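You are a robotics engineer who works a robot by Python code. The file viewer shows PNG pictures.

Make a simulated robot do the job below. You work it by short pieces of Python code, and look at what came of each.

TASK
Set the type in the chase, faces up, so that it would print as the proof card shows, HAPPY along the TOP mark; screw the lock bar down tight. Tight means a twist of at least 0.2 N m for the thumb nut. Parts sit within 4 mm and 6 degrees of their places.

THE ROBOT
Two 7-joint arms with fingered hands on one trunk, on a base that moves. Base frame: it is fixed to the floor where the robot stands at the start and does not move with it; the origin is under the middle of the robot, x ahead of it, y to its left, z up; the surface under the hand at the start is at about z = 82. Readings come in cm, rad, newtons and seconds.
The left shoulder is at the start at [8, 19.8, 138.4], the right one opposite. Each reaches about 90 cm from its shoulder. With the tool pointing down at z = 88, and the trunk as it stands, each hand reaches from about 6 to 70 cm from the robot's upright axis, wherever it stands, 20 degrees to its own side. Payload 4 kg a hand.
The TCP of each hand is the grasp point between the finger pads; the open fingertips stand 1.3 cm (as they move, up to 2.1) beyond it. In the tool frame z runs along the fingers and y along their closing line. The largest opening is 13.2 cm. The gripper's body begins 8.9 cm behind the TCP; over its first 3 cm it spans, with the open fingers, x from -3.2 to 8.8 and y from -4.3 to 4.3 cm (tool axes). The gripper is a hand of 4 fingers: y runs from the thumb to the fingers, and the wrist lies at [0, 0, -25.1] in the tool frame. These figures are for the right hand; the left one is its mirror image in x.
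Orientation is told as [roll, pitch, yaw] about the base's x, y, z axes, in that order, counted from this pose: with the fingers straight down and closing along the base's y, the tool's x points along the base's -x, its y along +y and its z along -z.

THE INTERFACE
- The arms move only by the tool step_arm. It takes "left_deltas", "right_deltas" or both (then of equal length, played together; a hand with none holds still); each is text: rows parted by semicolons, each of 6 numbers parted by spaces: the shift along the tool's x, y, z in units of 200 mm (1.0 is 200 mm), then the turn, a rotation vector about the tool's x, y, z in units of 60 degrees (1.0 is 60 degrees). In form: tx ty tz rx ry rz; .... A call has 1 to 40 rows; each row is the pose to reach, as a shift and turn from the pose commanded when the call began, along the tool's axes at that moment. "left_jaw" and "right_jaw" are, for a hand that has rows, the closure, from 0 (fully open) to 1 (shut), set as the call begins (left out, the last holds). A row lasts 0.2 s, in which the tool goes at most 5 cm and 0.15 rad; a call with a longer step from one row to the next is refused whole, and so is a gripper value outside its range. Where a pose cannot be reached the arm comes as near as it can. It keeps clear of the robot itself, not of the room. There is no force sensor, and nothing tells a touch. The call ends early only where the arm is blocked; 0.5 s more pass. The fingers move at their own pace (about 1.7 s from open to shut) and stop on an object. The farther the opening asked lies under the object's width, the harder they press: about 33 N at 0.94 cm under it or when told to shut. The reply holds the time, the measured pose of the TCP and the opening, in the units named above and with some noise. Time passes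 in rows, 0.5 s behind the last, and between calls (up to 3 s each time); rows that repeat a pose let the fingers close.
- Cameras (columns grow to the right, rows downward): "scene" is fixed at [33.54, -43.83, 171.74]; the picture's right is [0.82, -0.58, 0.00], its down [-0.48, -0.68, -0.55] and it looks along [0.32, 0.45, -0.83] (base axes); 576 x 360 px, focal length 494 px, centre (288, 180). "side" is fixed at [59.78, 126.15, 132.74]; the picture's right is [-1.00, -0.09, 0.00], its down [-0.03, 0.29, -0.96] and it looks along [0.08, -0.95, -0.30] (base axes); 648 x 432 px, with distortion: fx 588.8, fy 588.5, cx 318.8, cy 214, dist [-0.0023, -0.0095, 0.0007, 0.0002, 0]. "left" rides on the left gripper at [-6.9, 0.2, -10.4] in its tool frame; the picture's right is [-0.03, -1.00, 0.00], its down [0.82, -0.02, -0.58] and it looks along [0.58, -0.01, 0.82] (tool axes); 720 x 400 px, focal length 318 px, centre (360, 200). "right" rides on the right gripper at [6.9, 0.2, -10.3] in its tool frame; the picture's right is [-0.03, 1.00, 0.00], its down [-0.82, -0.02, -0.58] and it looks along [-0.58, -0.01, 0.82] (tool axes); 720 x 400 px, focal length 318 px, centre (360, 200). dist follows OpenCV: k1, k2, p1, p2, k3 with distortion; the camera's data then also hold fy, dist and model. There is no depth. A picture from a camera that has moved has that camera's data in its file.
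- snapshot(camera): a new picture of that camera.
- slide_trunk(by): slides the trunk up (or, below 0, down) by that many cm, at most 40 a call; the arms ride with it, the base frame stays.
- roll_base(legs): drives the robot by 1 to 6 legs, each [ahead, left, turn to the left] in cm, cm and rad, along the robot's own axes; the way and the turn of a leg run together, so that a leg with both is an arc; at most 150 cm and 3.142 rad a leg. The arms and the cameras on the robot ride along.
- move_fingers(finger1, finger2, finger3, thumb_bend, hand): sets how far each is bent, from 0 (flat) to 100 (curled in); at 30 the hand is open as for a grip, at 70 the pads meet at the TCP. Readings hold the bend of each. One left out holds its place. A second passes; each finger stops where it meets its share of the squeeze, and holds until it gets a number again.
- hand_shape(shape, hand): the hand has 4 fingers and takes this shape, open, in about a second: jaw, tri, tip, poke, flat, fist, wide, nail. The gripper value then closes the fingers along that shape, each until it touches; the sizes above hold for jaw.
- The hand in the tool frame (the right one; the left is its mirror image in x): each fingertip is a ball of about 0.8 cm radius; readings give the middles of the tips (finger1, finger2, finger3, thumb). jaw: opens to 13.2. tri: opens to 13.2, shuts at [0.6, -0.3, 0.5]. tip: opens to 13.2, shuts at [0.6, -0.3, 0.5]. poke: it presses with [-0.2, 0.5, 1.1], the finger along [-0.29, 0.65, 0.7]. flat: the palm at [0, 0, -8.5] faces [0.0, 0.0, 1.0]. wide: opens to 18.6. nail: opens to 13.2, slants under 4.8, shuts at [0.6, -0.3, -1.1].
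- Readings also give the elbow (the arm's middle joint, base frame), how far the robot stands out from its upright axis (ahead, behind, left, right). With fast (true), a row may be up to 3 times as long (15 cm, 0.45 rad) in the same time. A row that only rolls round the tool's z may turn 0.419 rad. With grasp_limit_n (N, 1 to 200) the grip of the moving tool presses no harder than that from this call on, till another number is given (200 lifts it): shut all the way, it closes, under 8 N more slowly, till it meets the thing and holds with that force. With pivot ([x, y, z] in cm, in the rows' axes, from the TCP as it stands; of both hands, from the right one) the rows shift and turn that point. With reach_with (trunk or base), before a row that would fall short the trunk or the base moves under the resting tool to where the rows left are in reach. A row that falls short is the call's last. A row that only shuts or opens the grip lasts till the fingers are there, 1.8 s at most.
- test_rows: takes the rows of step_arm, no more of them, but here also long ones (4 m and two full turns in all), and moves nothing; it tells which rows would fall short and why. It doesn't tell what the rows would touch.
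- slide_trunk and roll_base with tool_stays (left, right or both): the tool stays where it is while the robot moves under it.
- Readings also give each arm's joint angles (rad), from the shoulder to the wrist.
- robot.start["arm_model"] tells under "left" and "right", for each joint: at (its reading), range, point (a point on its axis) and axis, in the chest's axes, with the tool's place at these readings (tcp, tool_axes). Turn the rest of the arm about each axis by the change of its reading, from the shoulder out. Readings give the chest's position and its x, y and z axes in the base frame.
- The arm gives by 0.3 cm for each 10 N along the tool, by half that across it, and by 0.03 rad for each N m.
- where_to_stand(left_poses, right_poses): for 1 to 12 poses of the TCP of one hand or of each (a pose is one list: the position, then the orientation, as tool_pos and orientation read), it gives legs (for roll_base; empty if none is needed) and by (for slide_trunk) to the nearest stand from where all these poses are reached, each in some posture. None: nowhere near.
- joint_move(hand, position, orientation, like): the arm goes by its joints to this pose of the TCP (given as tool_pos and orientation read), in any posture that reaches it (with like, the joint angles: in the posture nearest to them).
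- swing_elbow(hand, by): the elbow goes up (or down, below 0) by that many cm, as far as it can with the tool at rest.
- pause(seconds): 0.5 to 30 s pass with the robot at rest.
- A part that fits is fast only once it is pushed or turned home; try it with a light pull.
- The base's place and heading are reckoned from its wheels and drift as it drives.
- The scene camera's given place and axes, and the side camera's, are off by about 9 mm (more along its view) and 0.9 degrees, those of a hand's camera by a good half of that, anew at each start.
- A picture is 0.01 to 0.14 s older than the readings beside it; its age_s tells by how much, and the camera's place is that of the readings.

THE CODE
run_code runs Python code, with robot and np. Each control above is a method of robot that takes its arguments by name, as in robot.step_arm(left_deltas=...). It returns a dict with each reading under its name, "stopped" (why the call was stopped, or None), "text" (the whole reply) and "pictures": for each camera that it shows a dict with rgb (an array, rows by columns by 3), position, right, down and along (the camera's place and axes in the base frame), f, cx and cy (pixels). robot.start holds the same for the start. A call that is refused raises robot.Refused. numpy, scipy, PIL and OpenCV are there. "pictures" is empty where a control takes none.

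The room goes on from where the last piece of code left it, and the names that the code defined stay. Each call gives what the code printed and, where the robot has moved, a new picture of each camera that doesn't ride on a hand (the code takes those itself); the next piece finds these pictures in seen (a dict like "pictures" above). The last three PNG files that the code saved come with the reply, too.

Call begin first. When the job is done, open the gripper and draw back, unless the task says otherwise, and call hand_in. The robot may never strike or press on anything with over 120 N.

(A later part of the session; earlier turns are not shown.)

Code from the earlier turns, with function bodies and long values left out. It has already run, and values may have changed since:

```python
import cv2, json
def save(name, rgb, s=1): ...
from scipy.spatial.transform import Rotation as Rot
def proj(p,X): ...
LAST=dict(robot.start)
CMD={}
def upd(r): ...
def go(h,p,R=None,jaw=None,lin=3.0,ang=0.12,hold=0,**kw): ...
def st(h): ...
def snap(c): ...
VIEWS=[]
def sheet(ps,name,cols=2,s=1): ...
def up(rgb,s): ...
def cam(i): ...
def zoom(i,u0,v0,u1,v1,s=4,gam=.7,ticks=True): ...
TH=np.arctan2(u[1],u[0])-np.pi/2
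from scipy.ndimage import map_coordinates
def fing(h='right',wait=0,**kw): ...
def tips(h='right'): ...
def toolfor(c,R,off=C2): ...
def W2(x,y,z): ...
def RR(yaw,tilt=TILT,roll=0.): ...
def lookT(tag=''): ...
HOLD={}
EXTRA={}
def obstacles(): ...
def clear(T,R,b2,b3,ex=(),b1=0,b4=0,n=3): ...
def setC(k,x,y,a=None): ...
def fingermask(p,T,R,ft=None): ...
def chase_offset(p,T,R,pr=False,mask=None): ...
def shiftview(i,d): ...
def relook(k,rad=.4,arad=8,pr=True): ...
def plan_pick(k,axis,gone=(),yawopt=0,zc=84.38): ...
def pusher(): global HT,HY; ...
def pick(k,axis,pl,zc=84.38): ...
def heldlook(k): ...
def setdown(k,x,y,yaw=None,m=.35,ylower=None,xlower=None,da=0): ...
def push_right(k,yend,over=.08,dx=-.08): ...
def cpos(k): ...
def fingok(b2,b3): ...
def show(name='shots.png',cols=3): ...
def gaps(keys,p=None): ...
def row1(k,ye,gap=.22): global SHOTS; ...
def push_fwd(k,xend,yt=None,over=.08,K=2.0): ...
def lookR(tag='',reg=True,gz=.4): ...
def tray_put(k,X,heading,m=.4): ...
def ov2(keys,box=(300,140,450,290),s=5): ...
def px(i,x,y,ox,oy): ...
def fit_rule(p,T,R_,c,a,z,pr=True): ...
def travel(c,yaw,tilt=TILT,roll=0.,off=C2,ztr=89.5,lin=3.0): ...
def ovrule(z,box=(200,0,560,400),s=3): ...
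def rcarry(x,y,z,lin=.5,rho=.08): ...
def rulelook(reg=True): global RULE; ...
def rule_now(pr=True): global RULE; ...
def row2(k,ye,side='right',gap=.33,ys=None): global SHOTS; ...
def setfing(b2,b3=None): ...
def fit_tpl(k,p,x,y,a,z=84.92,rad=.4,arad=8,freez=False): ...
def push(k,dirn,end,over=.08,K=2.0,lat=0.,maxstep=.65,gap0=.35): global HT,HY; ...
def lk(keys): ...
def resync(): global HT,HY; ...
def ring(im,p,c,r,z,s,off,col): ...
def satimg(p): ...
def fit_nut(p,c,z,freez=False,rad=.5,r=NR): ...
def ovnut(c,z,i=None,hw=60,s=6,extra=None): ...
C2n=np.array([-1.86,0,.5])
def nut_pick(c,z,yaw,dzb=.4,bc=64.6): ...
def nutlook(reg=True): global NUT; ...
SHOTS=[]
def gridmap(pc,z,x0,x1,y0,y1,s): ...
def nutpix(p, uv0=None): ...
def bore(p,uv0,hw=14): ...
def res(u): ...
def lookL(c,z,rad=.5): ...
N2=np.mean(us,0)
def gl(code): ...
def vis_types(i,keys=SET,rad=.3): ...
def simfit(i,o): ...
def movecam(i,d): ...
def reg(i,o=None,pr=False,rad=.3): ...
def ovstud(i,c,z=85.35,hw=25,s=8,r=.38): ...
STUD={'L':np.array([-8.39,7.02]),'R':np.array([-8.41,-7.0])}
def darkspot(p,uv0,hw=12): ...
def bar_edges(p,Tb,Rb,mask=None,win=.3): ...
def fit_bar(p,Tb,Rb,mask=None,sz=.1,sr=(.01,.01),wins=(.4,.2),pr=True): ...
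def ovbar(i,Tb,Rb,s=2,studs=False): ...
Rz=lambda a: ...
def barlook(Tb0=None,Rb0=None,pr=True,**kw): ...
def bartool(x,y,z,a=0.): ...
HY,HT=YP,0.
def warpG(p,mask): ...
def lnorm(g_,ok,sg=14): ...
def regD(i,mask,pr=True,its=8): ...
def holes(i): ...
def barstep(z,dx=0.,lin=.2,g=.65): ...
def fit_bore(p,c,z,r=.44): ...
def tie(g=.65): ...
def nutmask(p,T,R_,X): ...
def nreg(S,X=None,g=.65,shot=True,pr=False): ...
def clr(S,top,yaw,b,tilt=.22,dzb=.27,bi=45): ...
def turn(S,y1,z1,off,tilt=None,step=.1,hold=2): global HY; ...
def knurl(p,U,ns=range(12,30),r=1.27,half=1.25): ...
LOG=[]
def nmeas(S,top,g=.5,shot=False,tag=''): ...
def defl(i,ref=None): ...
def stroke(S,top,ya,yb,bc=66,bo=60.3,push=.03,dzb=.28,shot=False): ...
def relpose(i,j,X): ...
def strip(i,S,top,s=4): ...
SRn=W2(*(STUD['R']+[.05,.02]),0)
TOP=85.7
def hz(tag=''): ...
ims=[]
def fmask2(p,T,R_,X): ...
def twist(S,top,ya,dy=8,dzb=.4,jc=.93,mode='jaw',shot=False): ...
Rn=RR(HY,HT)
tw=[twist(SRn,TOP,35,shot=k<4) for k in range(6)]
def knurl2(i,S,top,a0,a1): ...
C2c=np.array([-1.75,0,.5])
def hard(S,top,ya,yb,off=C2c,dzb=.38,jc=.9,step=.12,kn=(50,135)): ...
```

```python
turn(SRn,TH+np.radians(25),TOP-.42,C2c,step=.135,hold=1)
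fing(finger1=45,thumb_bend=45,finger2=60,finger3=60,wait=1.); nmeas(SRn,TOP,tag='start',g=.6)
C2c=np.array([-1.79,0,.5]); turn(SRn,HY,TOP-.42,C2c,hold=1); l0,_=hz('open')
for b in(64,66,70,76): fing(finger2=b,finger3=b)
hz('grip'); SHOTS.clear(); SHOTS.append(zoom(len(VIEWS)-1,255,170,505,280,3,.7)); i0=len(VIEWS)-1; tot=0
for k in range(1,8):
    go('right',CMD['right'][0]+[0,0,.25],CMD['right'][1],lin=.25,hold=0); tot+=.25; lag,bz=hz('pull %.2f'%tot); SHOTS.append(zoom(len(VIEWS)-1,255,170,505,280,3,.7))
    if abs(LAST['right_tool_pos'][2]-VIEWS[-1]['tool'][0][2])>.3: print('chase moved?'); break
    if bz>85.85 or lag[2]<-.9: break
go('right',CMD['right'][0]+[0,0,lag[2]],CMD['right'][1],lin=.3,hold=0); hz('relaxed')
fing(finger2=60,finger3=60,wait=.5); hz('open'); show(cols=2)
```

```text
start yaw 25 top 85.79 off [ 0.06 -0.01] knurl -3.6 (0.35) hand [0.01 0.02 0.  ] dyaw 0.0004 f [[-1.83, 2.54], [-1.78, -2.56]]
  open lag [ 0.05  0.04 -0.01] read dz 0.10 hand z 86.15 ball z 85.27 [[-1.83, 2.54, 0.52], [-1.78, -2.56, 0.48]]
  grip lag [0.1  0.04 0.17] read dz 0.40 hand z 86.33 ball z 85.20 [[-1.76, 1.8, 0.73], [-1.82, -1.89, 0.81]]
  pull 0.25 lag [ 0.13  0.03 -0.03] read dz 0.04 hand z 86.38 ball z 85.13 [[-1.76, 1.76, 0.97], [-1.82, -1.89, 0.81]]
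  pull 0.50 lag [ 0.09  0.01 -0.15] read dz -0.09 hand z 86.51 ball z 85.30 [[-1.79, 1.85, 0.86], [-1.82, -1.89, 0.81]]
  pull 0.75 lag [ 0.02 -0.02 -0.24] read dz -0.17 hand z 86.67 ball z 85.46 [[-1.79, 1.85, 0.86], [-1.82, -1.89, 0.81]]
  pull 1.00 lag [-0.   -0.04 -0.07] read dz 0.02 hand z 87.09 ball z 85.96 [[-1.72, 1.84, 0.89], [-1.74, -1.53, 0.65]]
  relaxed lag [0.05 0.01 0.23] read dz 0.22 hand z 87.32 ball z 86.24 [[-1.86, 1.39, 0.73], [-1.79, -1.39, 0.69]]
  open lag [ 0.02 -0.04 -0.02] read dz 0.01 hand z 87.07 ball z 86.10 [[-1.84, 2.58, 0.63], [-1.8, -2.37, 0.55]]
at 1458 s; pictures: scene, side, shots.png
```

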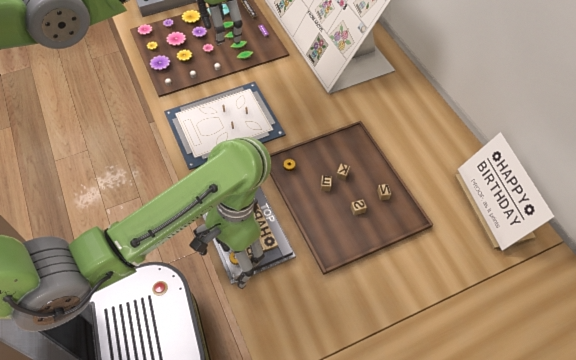

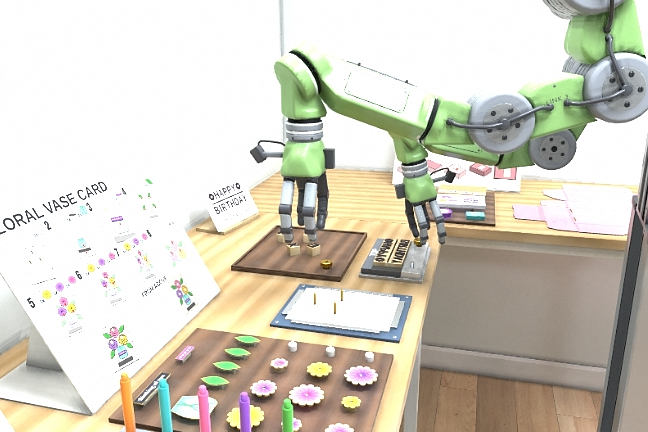

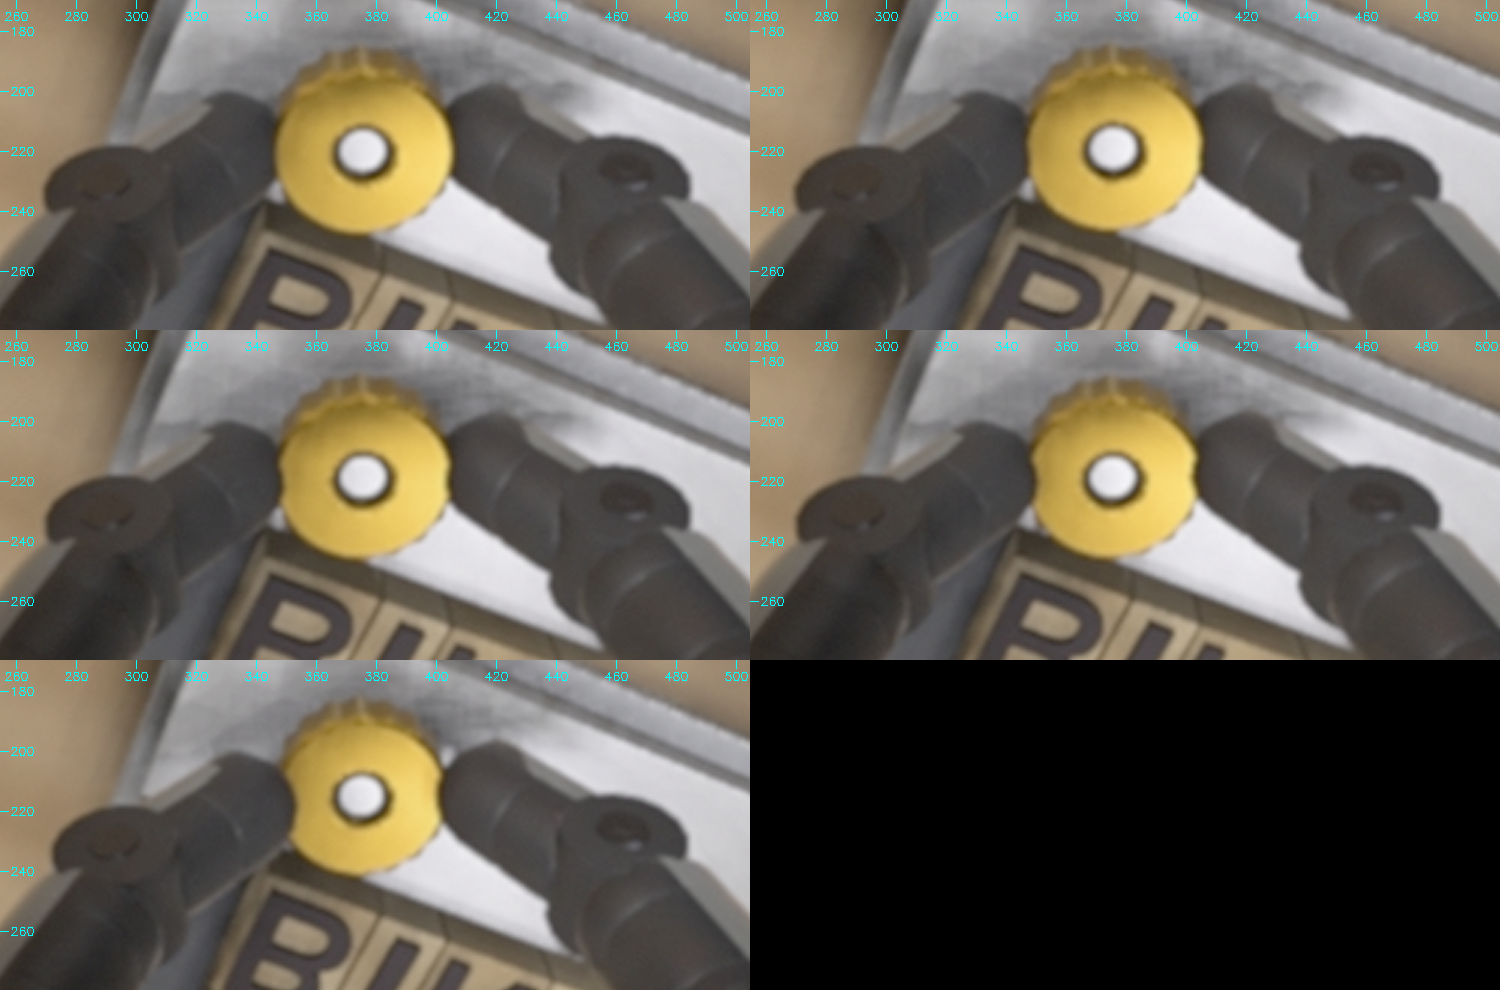

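```python
tie(.7); go('right',CMD['right'][0]+[0,0,2.5],CMD['right'][1],lin=1,hold=0)
upd(robot.hand_shape(shape='jaw',hand='right')); upd(robot.pause(seconds=.7)); go('right',*CMD['right'],jaw=.735,hold=7); print(tips().tolist())
Rn=RR(HY,HT); go('right',toolfor([*SRn[:2],TOP-.45],Rn,C2c),Rn,lin=.6,hold=1); nmeas(SRn,TOP,tag='start',g=.6)
turn(SRn,HY,TOP-.45,C2c,hold=1); l0,_=hz('open')
go('right',*CMD['right'],jaw=1.,hold=7); hz('grip'); print(tips().tolist()); upd(robot.pause(seconds=1.5)); hz('grip')
SHOTS.clear(); SHOTS.append(zoom(len(VIEWS)-1,255,170,505,280,3,.7)); tot=0
for k in range(1,7):
    go('right',CMD['right'][0]+[0,0,.2],CMD['right'][1],lin=.25,hold=0); tot+=.2; prev=lag[2] if k>1 else 9; lag,bz=hz('pull %.2f'%tot); SHOTS.append(zoom(len(VIEWS)-1,255,170,505,280,3,.7))
    if abs(LAST['right_tool_pos'][2]-VIEWS[-1]['tool'][0][2])>.35: print('chase moved?'); break
    if bz>85.75 or lag[2]<-.7 or lag[2]>prev: break
go('right',CMD['right'][0]+[0,0,lag[2]],CMD['right'][1],lin=.3,hold=0); hz('relaxed')
go('right',*CMD['right'],jaw=.735,hold=5); hz('open'); show(cols=2)
```

```text
[[1.77, 2.5, 0.53], [-1.81, 2.55, 0.54], [-1.81, -2.51, 0.48], [1.8, -2.52, 0.56]]
  start yaw 25 top 85.82 off [ 0.08 -0.01] knurl -3.8 (0.44) hand [-0.01 -0.   -0.09] dyaw 0.0002 f [[-1.81, 2.55], [-1.81, -2.51]]
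  open lag [-0.    0.01 -0.04] read dz -0.05 hand z 86.09 ball z 85.20 [[-1.81, 2.55, 0.54], [-1.81, -2.51, 0.48]]
  grip lag [-0.01  0.03 -0.15] read dz -0.14 hand z 85.97 ball z 85.14 [[-1.83, 1.66, 0.5], [-1.82, -1.76, 0.4]]
[[1.81, 0.42, 0.4], [-1.83, 1.66, 0.5], [-1.82, -1.76, 0.4], [1.83, -0.45, 0.35]]
  grip lag [-0.01  0.03 -0.15] read dz -0.14 hand z 85.98 ball z 85.14 [[-1.83, 1.66, 0.5], [-1.82, -1.76, 0.4]]
  pull 0.20 lag [-0.    0.03 -0.3 ] read dz -0.28 hand z 86.03 ball z 85.19 [[-1.83, 1.66, 0.5], [-1.82, -1.76, 0.4]]
  pull 0.40 lag [ 0.01  0.01 -0.43] read dz -0.38 hand z 86.10 ball z 85.25 [[-1.83, 1.66, 0.5], [-1.82, -1.76, 0.4]]
  pull 0.60 lag [ 0.01 -0.   -0.55] read dz -0.34 hand z 86.18 ball z 85.26 [[-1.83, 1.66, 0.5], [-1.88, -1.7, 0.52]]
  pull 0.80 lag [ 0.02  0.01 -0.5 ] read dz -0.43 hand z 86.43 ball z 85.52 [[-1.83, 1.66, 0.5], [-1.88, -1.7, 0.52]]
  relaxed lag [ 0.03  0.01 -0.09] read dz 0.01 hand z 86.34 ball z 85.44 [[-1.83, 1.66, 0.5], [-1.88, -1.7, 0.52]]
  open lag [0.11 0.01 0.03] read dz 0.16 hand z 86.46 ball z 85.61 [[-1.81, 2.6, 0.44], [-1.84, -2.61, 0.49]]
at 1481 s; pictures: scene, side, shots.png
```

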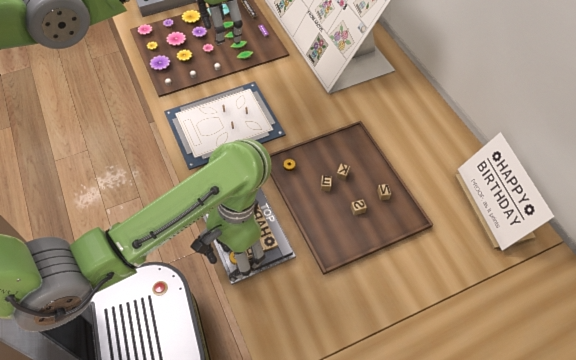

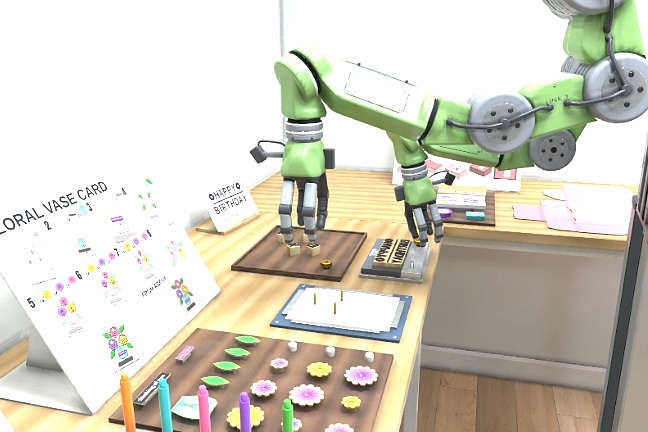

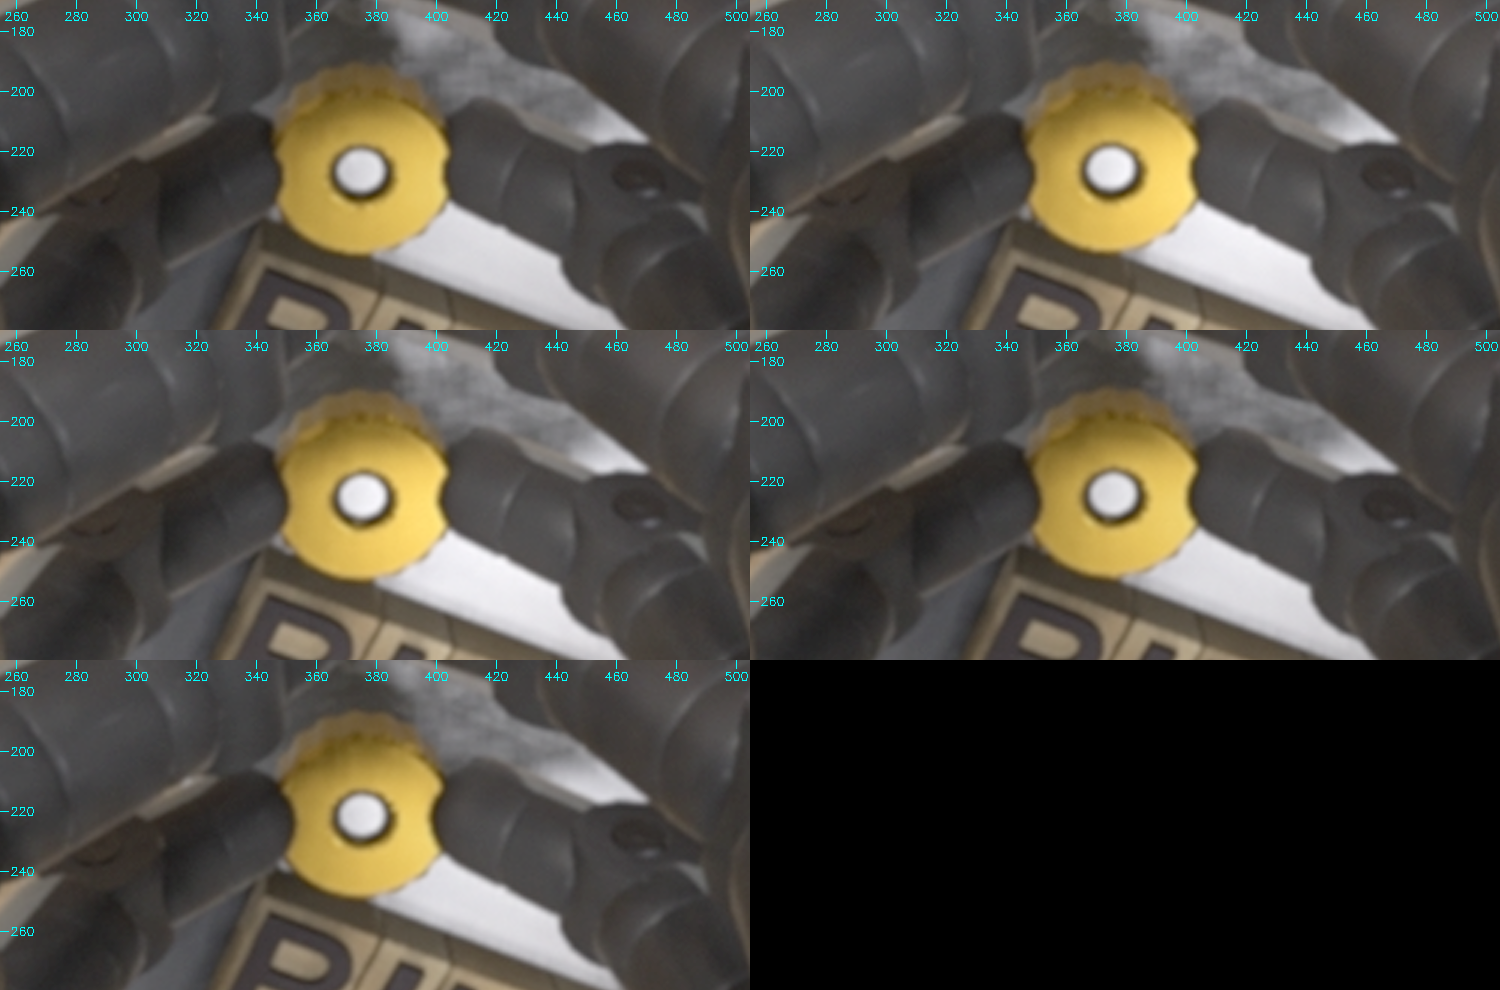

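```python
def hard(S,top,ya,yb,off=np.array([-1.79,0,.5]),dzb=.3,push=.25,step=.135,kn=(50,135),shot=True):
    Xn=np.array([*S[:2],top])
    turn(S,TH+np.radians(ya),top-dzb,off,step=.135,hold=1); lookT(); i=len(VIEWS)-1; regD(i,nutmask(cam(i),*VIEWS[i]['tool'],Xn),pr=False); tie(.5); k0=knurl2(i,S,top,*kn)
    Rr=RR(HY,HT); go('right',toolfor([*S[:2],top-dzb],Rr,off),Rr,jaw=1.,hold=7); out=[]
    if push: go('right',toolfor([*S[:2],top-dzb-push],Rr,off),Rr,hold=0)
    for ph in(0,1):
        if ph: turn(S,TH+np.radians(yb),top-dzb-push,off,step=step,hold=0)
        lookT(); j=len(VIEWS)-1; regD(j,nutmask(cam(j),*VIEWS[j]['tool'],Xn),pr=False); T,R_=VIEWS[j]['tool']; Tc,Rc=CMD['right']
        out.append((np.round(Rc.T@(T-Tc),2).tolist(),float(round(Rot.from_matrix(R_@Rc.T).as_rotvec()[2],4)),np.round(tips()[1:3,1],2).tolist()))
        if shot: SHOTS.append(zoom(j,255,170,505,280,3,.7))
    Rr=RR(HY,HT); go('right',toolfor([*S[:2],top-dzb],Rr,off),Rr,jaw=.735,hold=5); print('  knurl before %.1f (%.0f)'%k0,'gripped',out[0],'turned',out[1])
SHOTS.clear()
for k in range(4): hard(SRn,TOP,42,14)
turn(SRn,TH+np.radians(42),TOP-.3,C2c,step=.135,hold=1); nmeas(SRn,TOP,tag='end'); print(knurl2(len(VIEWS)-1,SRn,TOP,50,135)); show(cols=2)
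```

```text
knurl before -2.2 (19) gripped ([0.09, -0.06, -0.15], 0.0053, [1.69, -1.59]) turned ([-0.05, -0.03, -0.09], 0.0075, [1.82, -1.74])
  knurl before -5.0 (19) gripped ([0.07, 0.01, -0.11], -0.0042, [1.58, -1.63]) turned ([-0.06, -0.02, -0.05], 0.0066, [1.71, -1.64])
  knurl before 7.1 (22) gripped ([0.04, 0.03, -0.11], -0.0073, [1.72, -1.8]) turned ([-0.03, 0.0, -0.03], 0.0084, [1.72, -1.76])
  knurl before 7.4 (20) gripped ([0.08, 0.01, -0.03], -0.0082, [1.68, -1.73]) turned ([-0.13, 0.01, 0.03], 0.0066, [1.68, -1.57])
  end yaw 42 top 85.65 off [-0.01 -0.03] knurl 6.0 (0.83) hand [ 0.03  0.01 -0.03] dyaw -0.0013 f [[-1.78, 2.58], [-1.8, -2.64]]
(np.float64(6.6), np.float64(19.9))
at 1510 s; pictures: scene, side, shots.png
```

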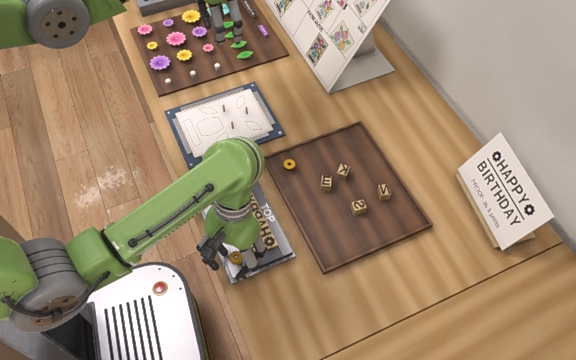

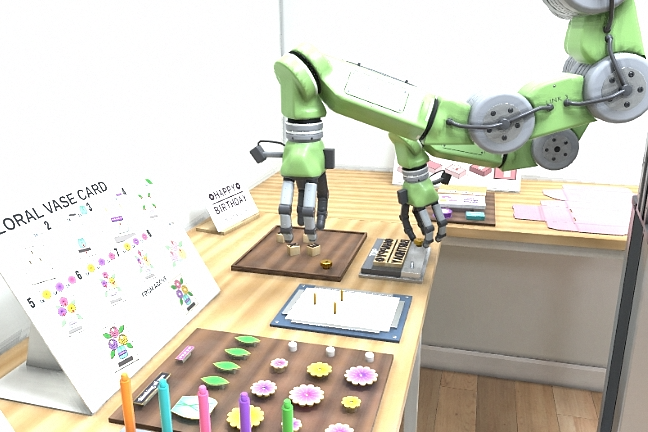

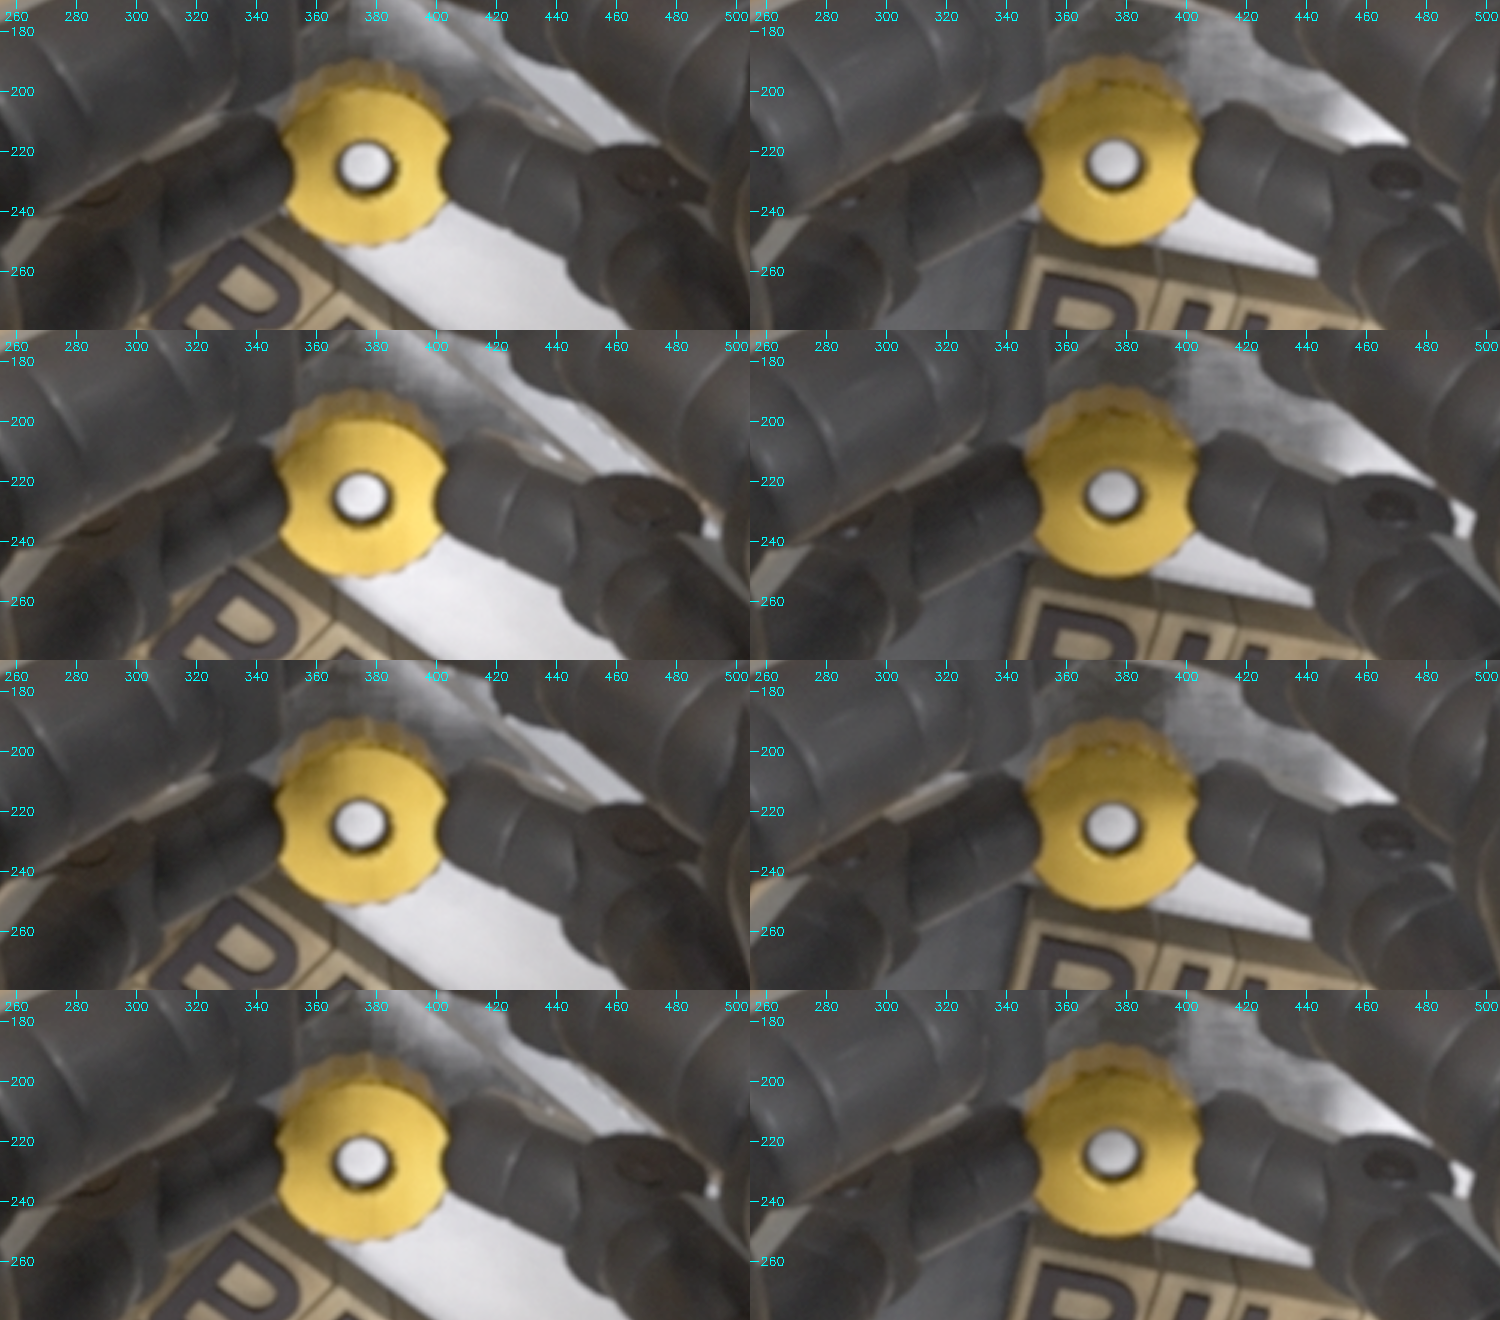

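```python
def handerr(Xn):
    lookT(); j=len(VIEWS)-1; regD(j,nutmask(cam(j),*VIEWS[j]['tool'],Xn),pr=False); T,R_=VIEWS[j]['tool']; Tc,Rc=CMD['right']
    return np.round(Rc.T@(T-Tc),2).tolist(),float(round(Rot.from_matrix(R_@Rc.T).as_rotvec()[2],4)),np.round(tips()[1:3,1],2).tolist()
def hard(S,top,ya,yb,off=np.array([-1.79,0,.5]),dzb=.3,push=.25,step=.135,kn=(50,135),shot=False):
    Xn=np.array([*S[:2],top])
    turn(S,TH+np.radians(ya),top-dzb,off,step=.135,hold=1); handerr(Xn); i=len(VIEWS)-1; tie(.5); k0=knurl2(i,S,top,*kn)
    Rr=RR(HY,HT); go('right',toolfor([*S[:2],top-dzb],Rr,off),Rr,jaw=1.,hold=7)
    if push: go('right',toolfor([*S[:2],top-dzb-push],Rr,off),Rr,hold=0)
    a=handerr(Xn); turn(S,TH+np.radians(yb),top-dzb-push,off,step=step,hold=0); b=handerr(Xn)
    if shot: SHOTS.append(zoom(len(VIEWS)-1,255,170,505,280,3,.7))
    Rr=RR(HY,HT); go('right',toolfor([*S[:2],top-dzb],Rr,off),Rr,jaw=.735,hold=5); c=handerr(Xn)
    print('  knurl before %.1f (%.0f)'%k0,'gripped',a,'turned',b,'open',c[1],'=> %.2f N m'%((b[1]-c[1])/.03)); return (b[1]-c[1])/.03
tw=[hard(SRn,TOP,42,yb,dzb=dzb,push=pu) for yb,dzb,pu in((20,.3,.25),(20,.25,.35),(12,.3,.25),(20,.2,.4),(26,.3,.25),(12,.25,.3))]; print(np.mean(tw))
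turn(SRn,TH+np.radians(42),TOP-.3,C2c,step=.135,hold=1); nmeas(SRn,TOP,tag='end'); print(knurl2(len(VIEWS)-1,SRn,TOP,50,135))
```

```text
knurl before 7.6 (17) gripped ([0.11, 0.03, -0.05], -0.0093, [1.69, -1.7]) turned ([-0.06, -0.01, 0.01], 0.0025, [1.69, -1.58]) open -0.0035 => 0.20 N m
  knurl before 7.1 (20) gripped ([0.05, -0.01, -0.15], -0.0073, [1.74, -1.71]) turned ([-0.05, -0.01, -0.07], 0.006, [1.74, -1.65]) open 0.001 => 0.17 N m
  knurl before 7.2 (18) gripped ([0.09, 0.04, -0.08], -0.0065, [1.67, -1.75]) turned ([-0.11, 0.03, -0.04], 0.0086, [1.68, -1.67]) open -0.0018 => 0.35 N m
  knurl before 5.5 (18) gripped ([-0.13, -0.05, -0.29], -0.0055, [1.64, -1.73]) turned ([-0.27, -0.01, -0.18], 0.0107, [1.64, -1.59]) open 0.0015 => 0.31 N m
  knurl before 5.3 (20) gripped ([-0.02, -0.02, -0.09], -0.0027, [1.68, -1.69]) turned ([-0.04, -0.01, 0.04], 0.0018, [1.68, -1.5]) open -0.0004 => 0.07 N m
  knurl before 5.5 (18) gripped ([0.33, 0.04, -0.06], -0.0001, [1.57, -1.68]) turned ([-0.11, 0.01, -0.02], 0.0107, [1.7, -1.61]) open -0.0045 => 0.51 N m
0.26666666666666666
  end yaw 42 top 85.66 off [ 0.01 -0.03] knurl 4.3 (0.63) hand [ 0.09 -0.    0.02] dyaw -0.0031 f [[-1.8, 2.66], [-1.75, -2.61]]
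(np.float64(5.3), np.float64(19.0))
at 1549 s; pictures: scene, side
```

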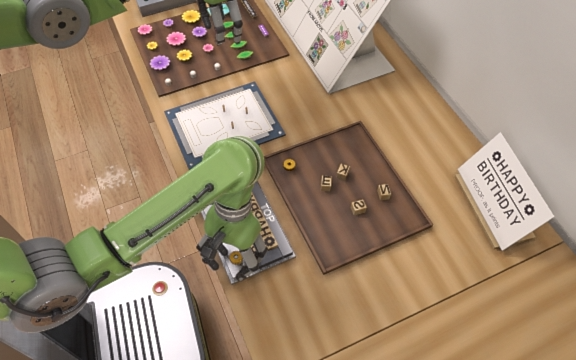

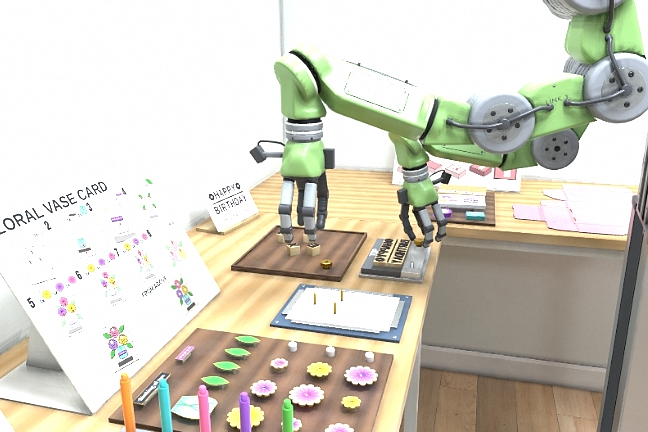

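```python
go('right',CMD['right'][0]+[0,0,4],CMD['right'][1],lin=.8,hold=0)
fing(finger1=47,thumb_bend=47,finger2=58.5,finger3=58.5,wait=1.); print(tips().tolist())
EXTRA['nutR']=(*SRn[:2],TH,2.6,2.6,85.75)
travel([*N2[:2],89.5],TH+np.pi,.22,off=C2n,ztr=90); p,_=lookT(); u,s=fit_nut(p,N2,84.25,rad=.6); print(u,s); N2[:2]=u
Rn=RR(HY,HT); print(clear(toolfor([*u,83.9],Rn,C2n),Rn,58.5,58.5,b1=47,b4=47))
SHOTS.clear(); nut_pick(N2,84.25,TH+np.pi,dzb=.35,bc=65.5); show(); print(HOLD['Q'])
```

```text
[[1.82, 4.64, 0.54], [-1.87, 2.8, 0.66], [-1.81, -2.84, 0.61], [1.87, -4.57, 0.5]]
[69.76679567  5.10646718] 0.23025791347026825
[(0.98, 'E'), (4.14, 'K'), (6.77, 'plate')]
  nut sc 0.25 hand err [ 0.08 -0.04  0.04]
  nut sc 0.26 hand err [0.04 0.01 0.02]
  closed [[-1.85, 1.62, 0.51], [-1.81, -1.97, 0.76]]
  Q [-1.95 -0.23  0.22]
  nut [69.66  5.1  88.13] chase [10.09  9.03 88.13] Q [-1.86 -0.09  0.24] sc 0.27 [-0.09 -0.09 -0.06]
[-1.85826261 -0.09141262  0.2388945 ]
at 1565 s; pictures: scene, side, shots.png
```

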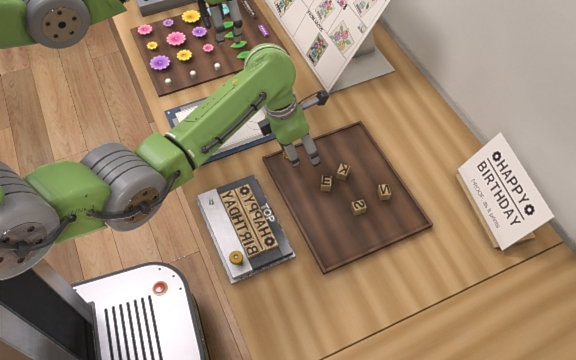

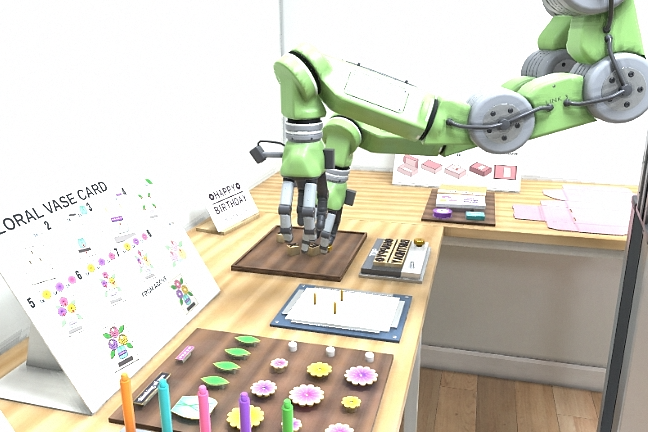

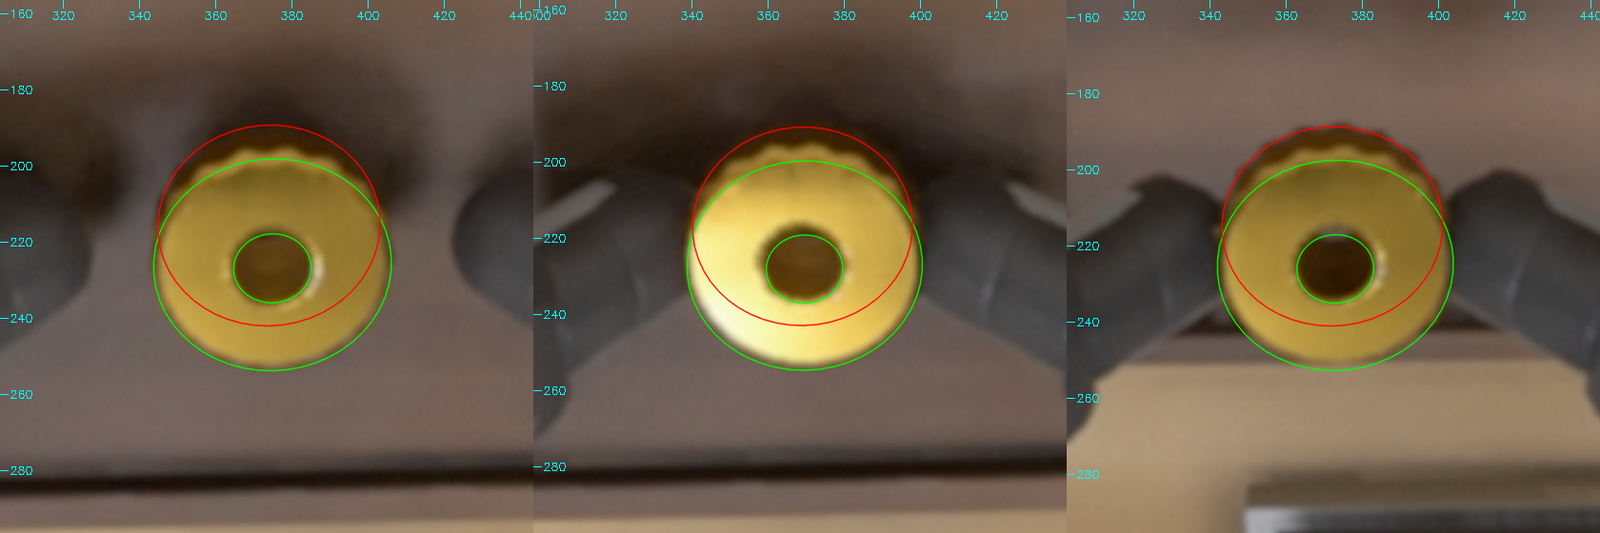

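```python
SL=W2(*STUD['L'],0); SHOTS.clear()
travel([*SL[:2],88.3],TH+np.pi,.22,off=HOLD['Q'],ztr=88.3,lin=1.5); st('right')
U,Z,(T,R_)=nreg(SL,pr=True); HOLD['Q']=R_.T@(U-T); Rn=RR(HY,HT)
go('right',toolfor([*SL[:2],87.4],Rn,HOLD['Q']),Rn,lin=.3,hold=3); U,Z,(T,R_)=nreg(SL)
i1=[k for k,v in enumerate(VIEWS) if v['tag']=='nut' and k>485][:2]; print(i1)
save('a.png',np.hstack([zoom(k,335,180,415,260,8,.8) for k in(len(VIEWS)-1,494,495)])); show(cols=4); save('b.png',VIEWS[-1]['rgb'],2)
```

```text
right pos [52.66, 6.05, 88.93] ori [0.004, 0.219, 2.965] w 7.65 cmd [52.83  6.02 88.94] [0.    0.22  2.962] q [-0.717, -0.452, 0.731, 1.51, 2.37, 1.965, -1.628] elbow [19.46, -5.63, 110.43] t 1568.2
  regD n 47742 ncc 0.97 [0.04 0.03 0.08] [ 0.0003  0.0013 -0.0009]
  nut off stud [ 0.07 -0.13] (rim-bore 0.05 -0.01 r 0.44) top 88.27 | if on axis top 88.16 side 0.13 | Q [-1.78 -0.08  0.26] hand err [-0.01 -0.1  -0.03] 
  nut off stud [ 0.06 -0.01] (rim-bore 0.05 -0.00 r 0.45) top 87.40 | if on axis top 87.30 side 0.02 | Q [-1.76 -0.08  0.26] hand err [ 0.04 -0.01  0.  ] 
[490, 491]
at 1570 s; pictures: scene, side, a.png, shots.png, b.png
```

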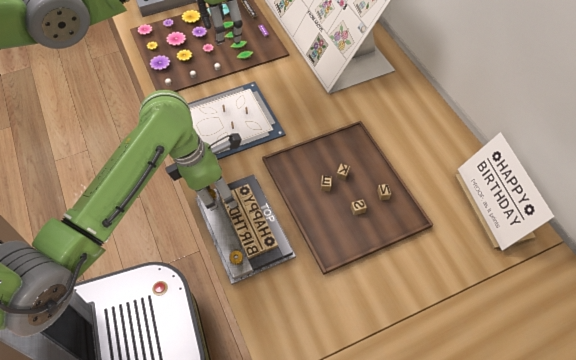

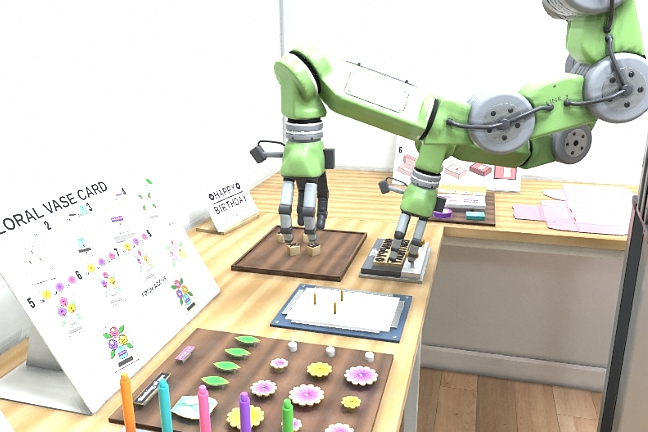

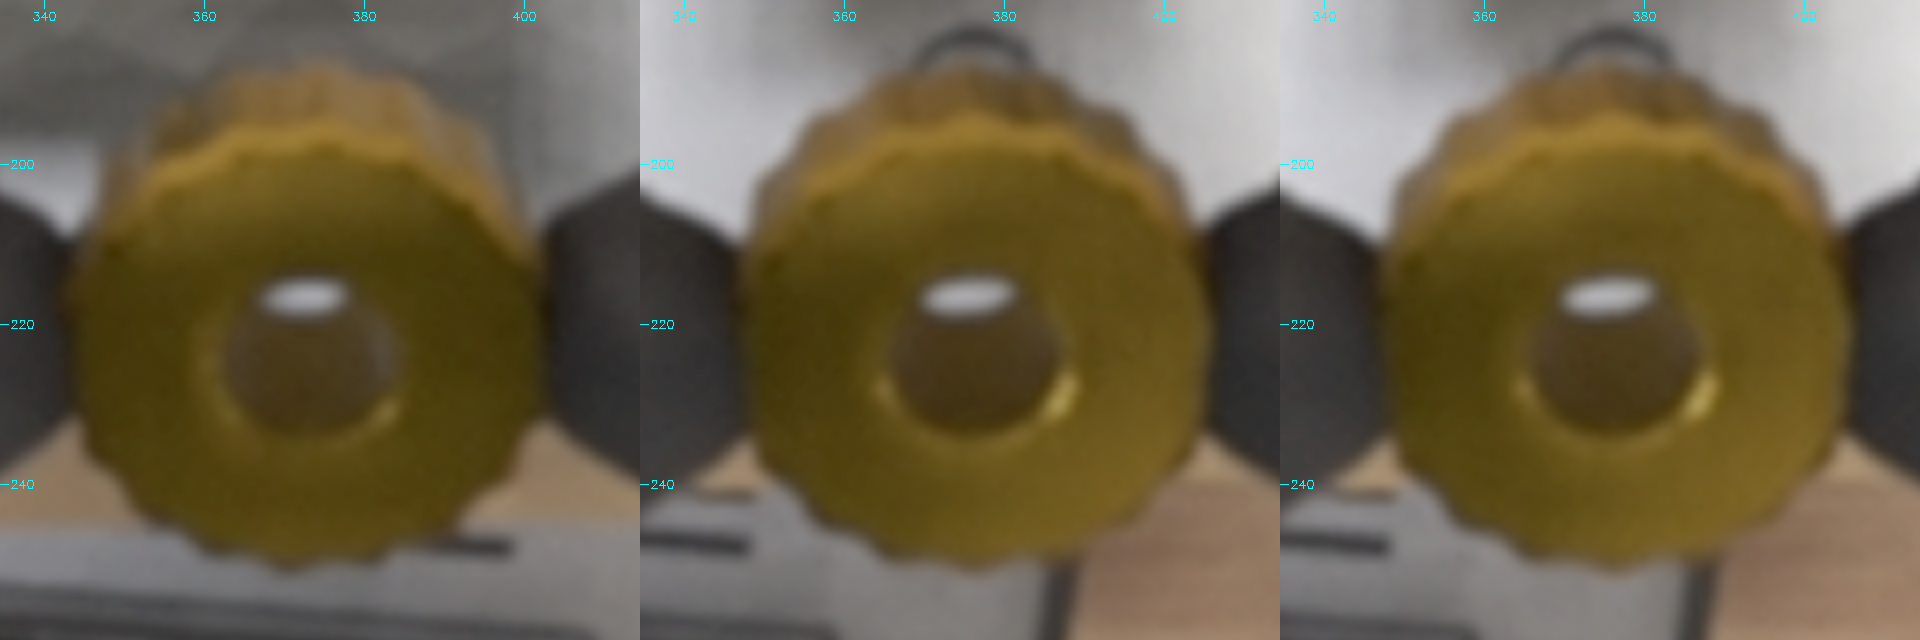

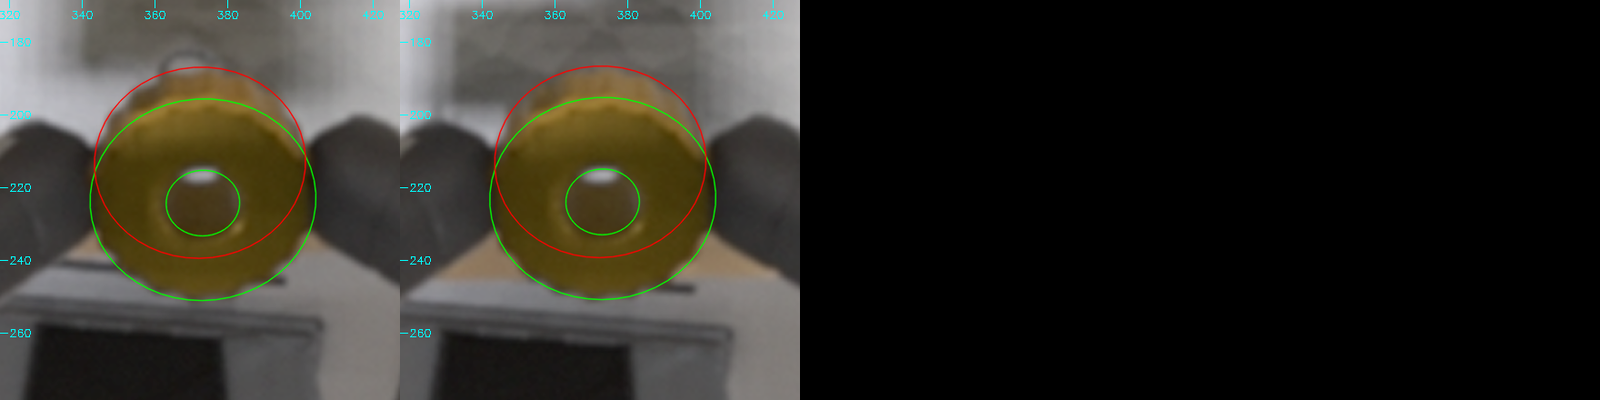

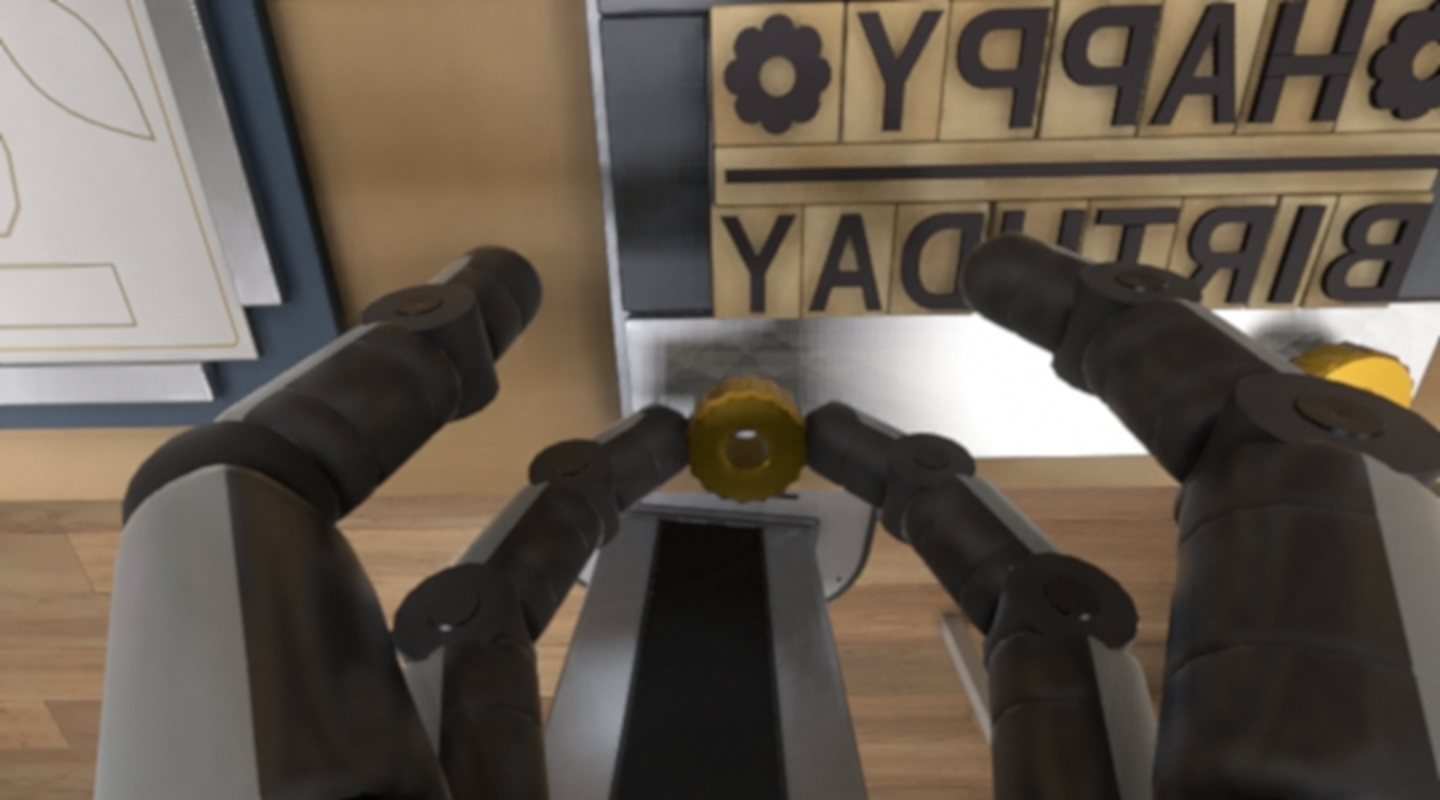

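```python
SHOTS.clear(); HOLD['Q']=np.array([-1.77,-.08,.255])
for rep in range(4):
    go('right',toolfor([*SL[:2],87.12],Rn,HOLD['Q']),Rn,lin=.3,hold=3); U,Z,(T,R_)=nreg(SL,g=.5,shot=False)
    if np.linalg.norm(U[:2]-SL[:2])<.05: break
for z in(86.9,86.7,86.5,86.3,86.15,86.0):
    go('right',toolfor([*SL[:2],z],Rn,HOLD['Q']),Rn,lin=.1,hold=3); U,Z,(T,R_)=nreg(SL,g=.3 if z>86.6 else 0); print('   cmd',z,np.round(T-CMD['right'][0],2))
    if U[2]>z+.13 or abs(Z[2]-U[2])>.25: break
if U[2]<86.3:
    turn(SL,HY-.5,85.98,HOLD['Q'],step=.08); U,Z,(T,R_)=nreg(SL,g=0); print(np.round(T-CMD['right'][0],2))
show(cols=4); save('b.png',up(snap('side')['rgb'],7)[1450:2050,2450:3300])
```

```text
nut off stud [0.04 0.01] (rim-bore 0.06 0.00 r 0.44) top 87.16 | if on axis top 87.09 side 0.01 | Q [-1.77 -0.08  0.26] hand err [ 0.03 -0.01  0.04] 
  nut off stud [-0.    0.07] (rim-bore 0.08 0.01 r 0.44) top 86.93 | if on axis top 86.92 side 0.07 | Q [-1.78 -0.07  0.25] hand err [0.   0.07 0.03] 
   cmd 86.9 [0.01 0.05 0.02]
  nut off stud [-0.14  0.07] (rim-bore 0.09 -0.03 r 0.43) top 86.73 | if on axis top 86.99 side 0.07 | Q [-1.87 -0.12  0.23] hand err [-0.04  0.04  0.03] 
   cmd 86.7 [-0.02  0.03  0.02]
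at 1573 s; pictures: scene, side, shots.png, b.png
```

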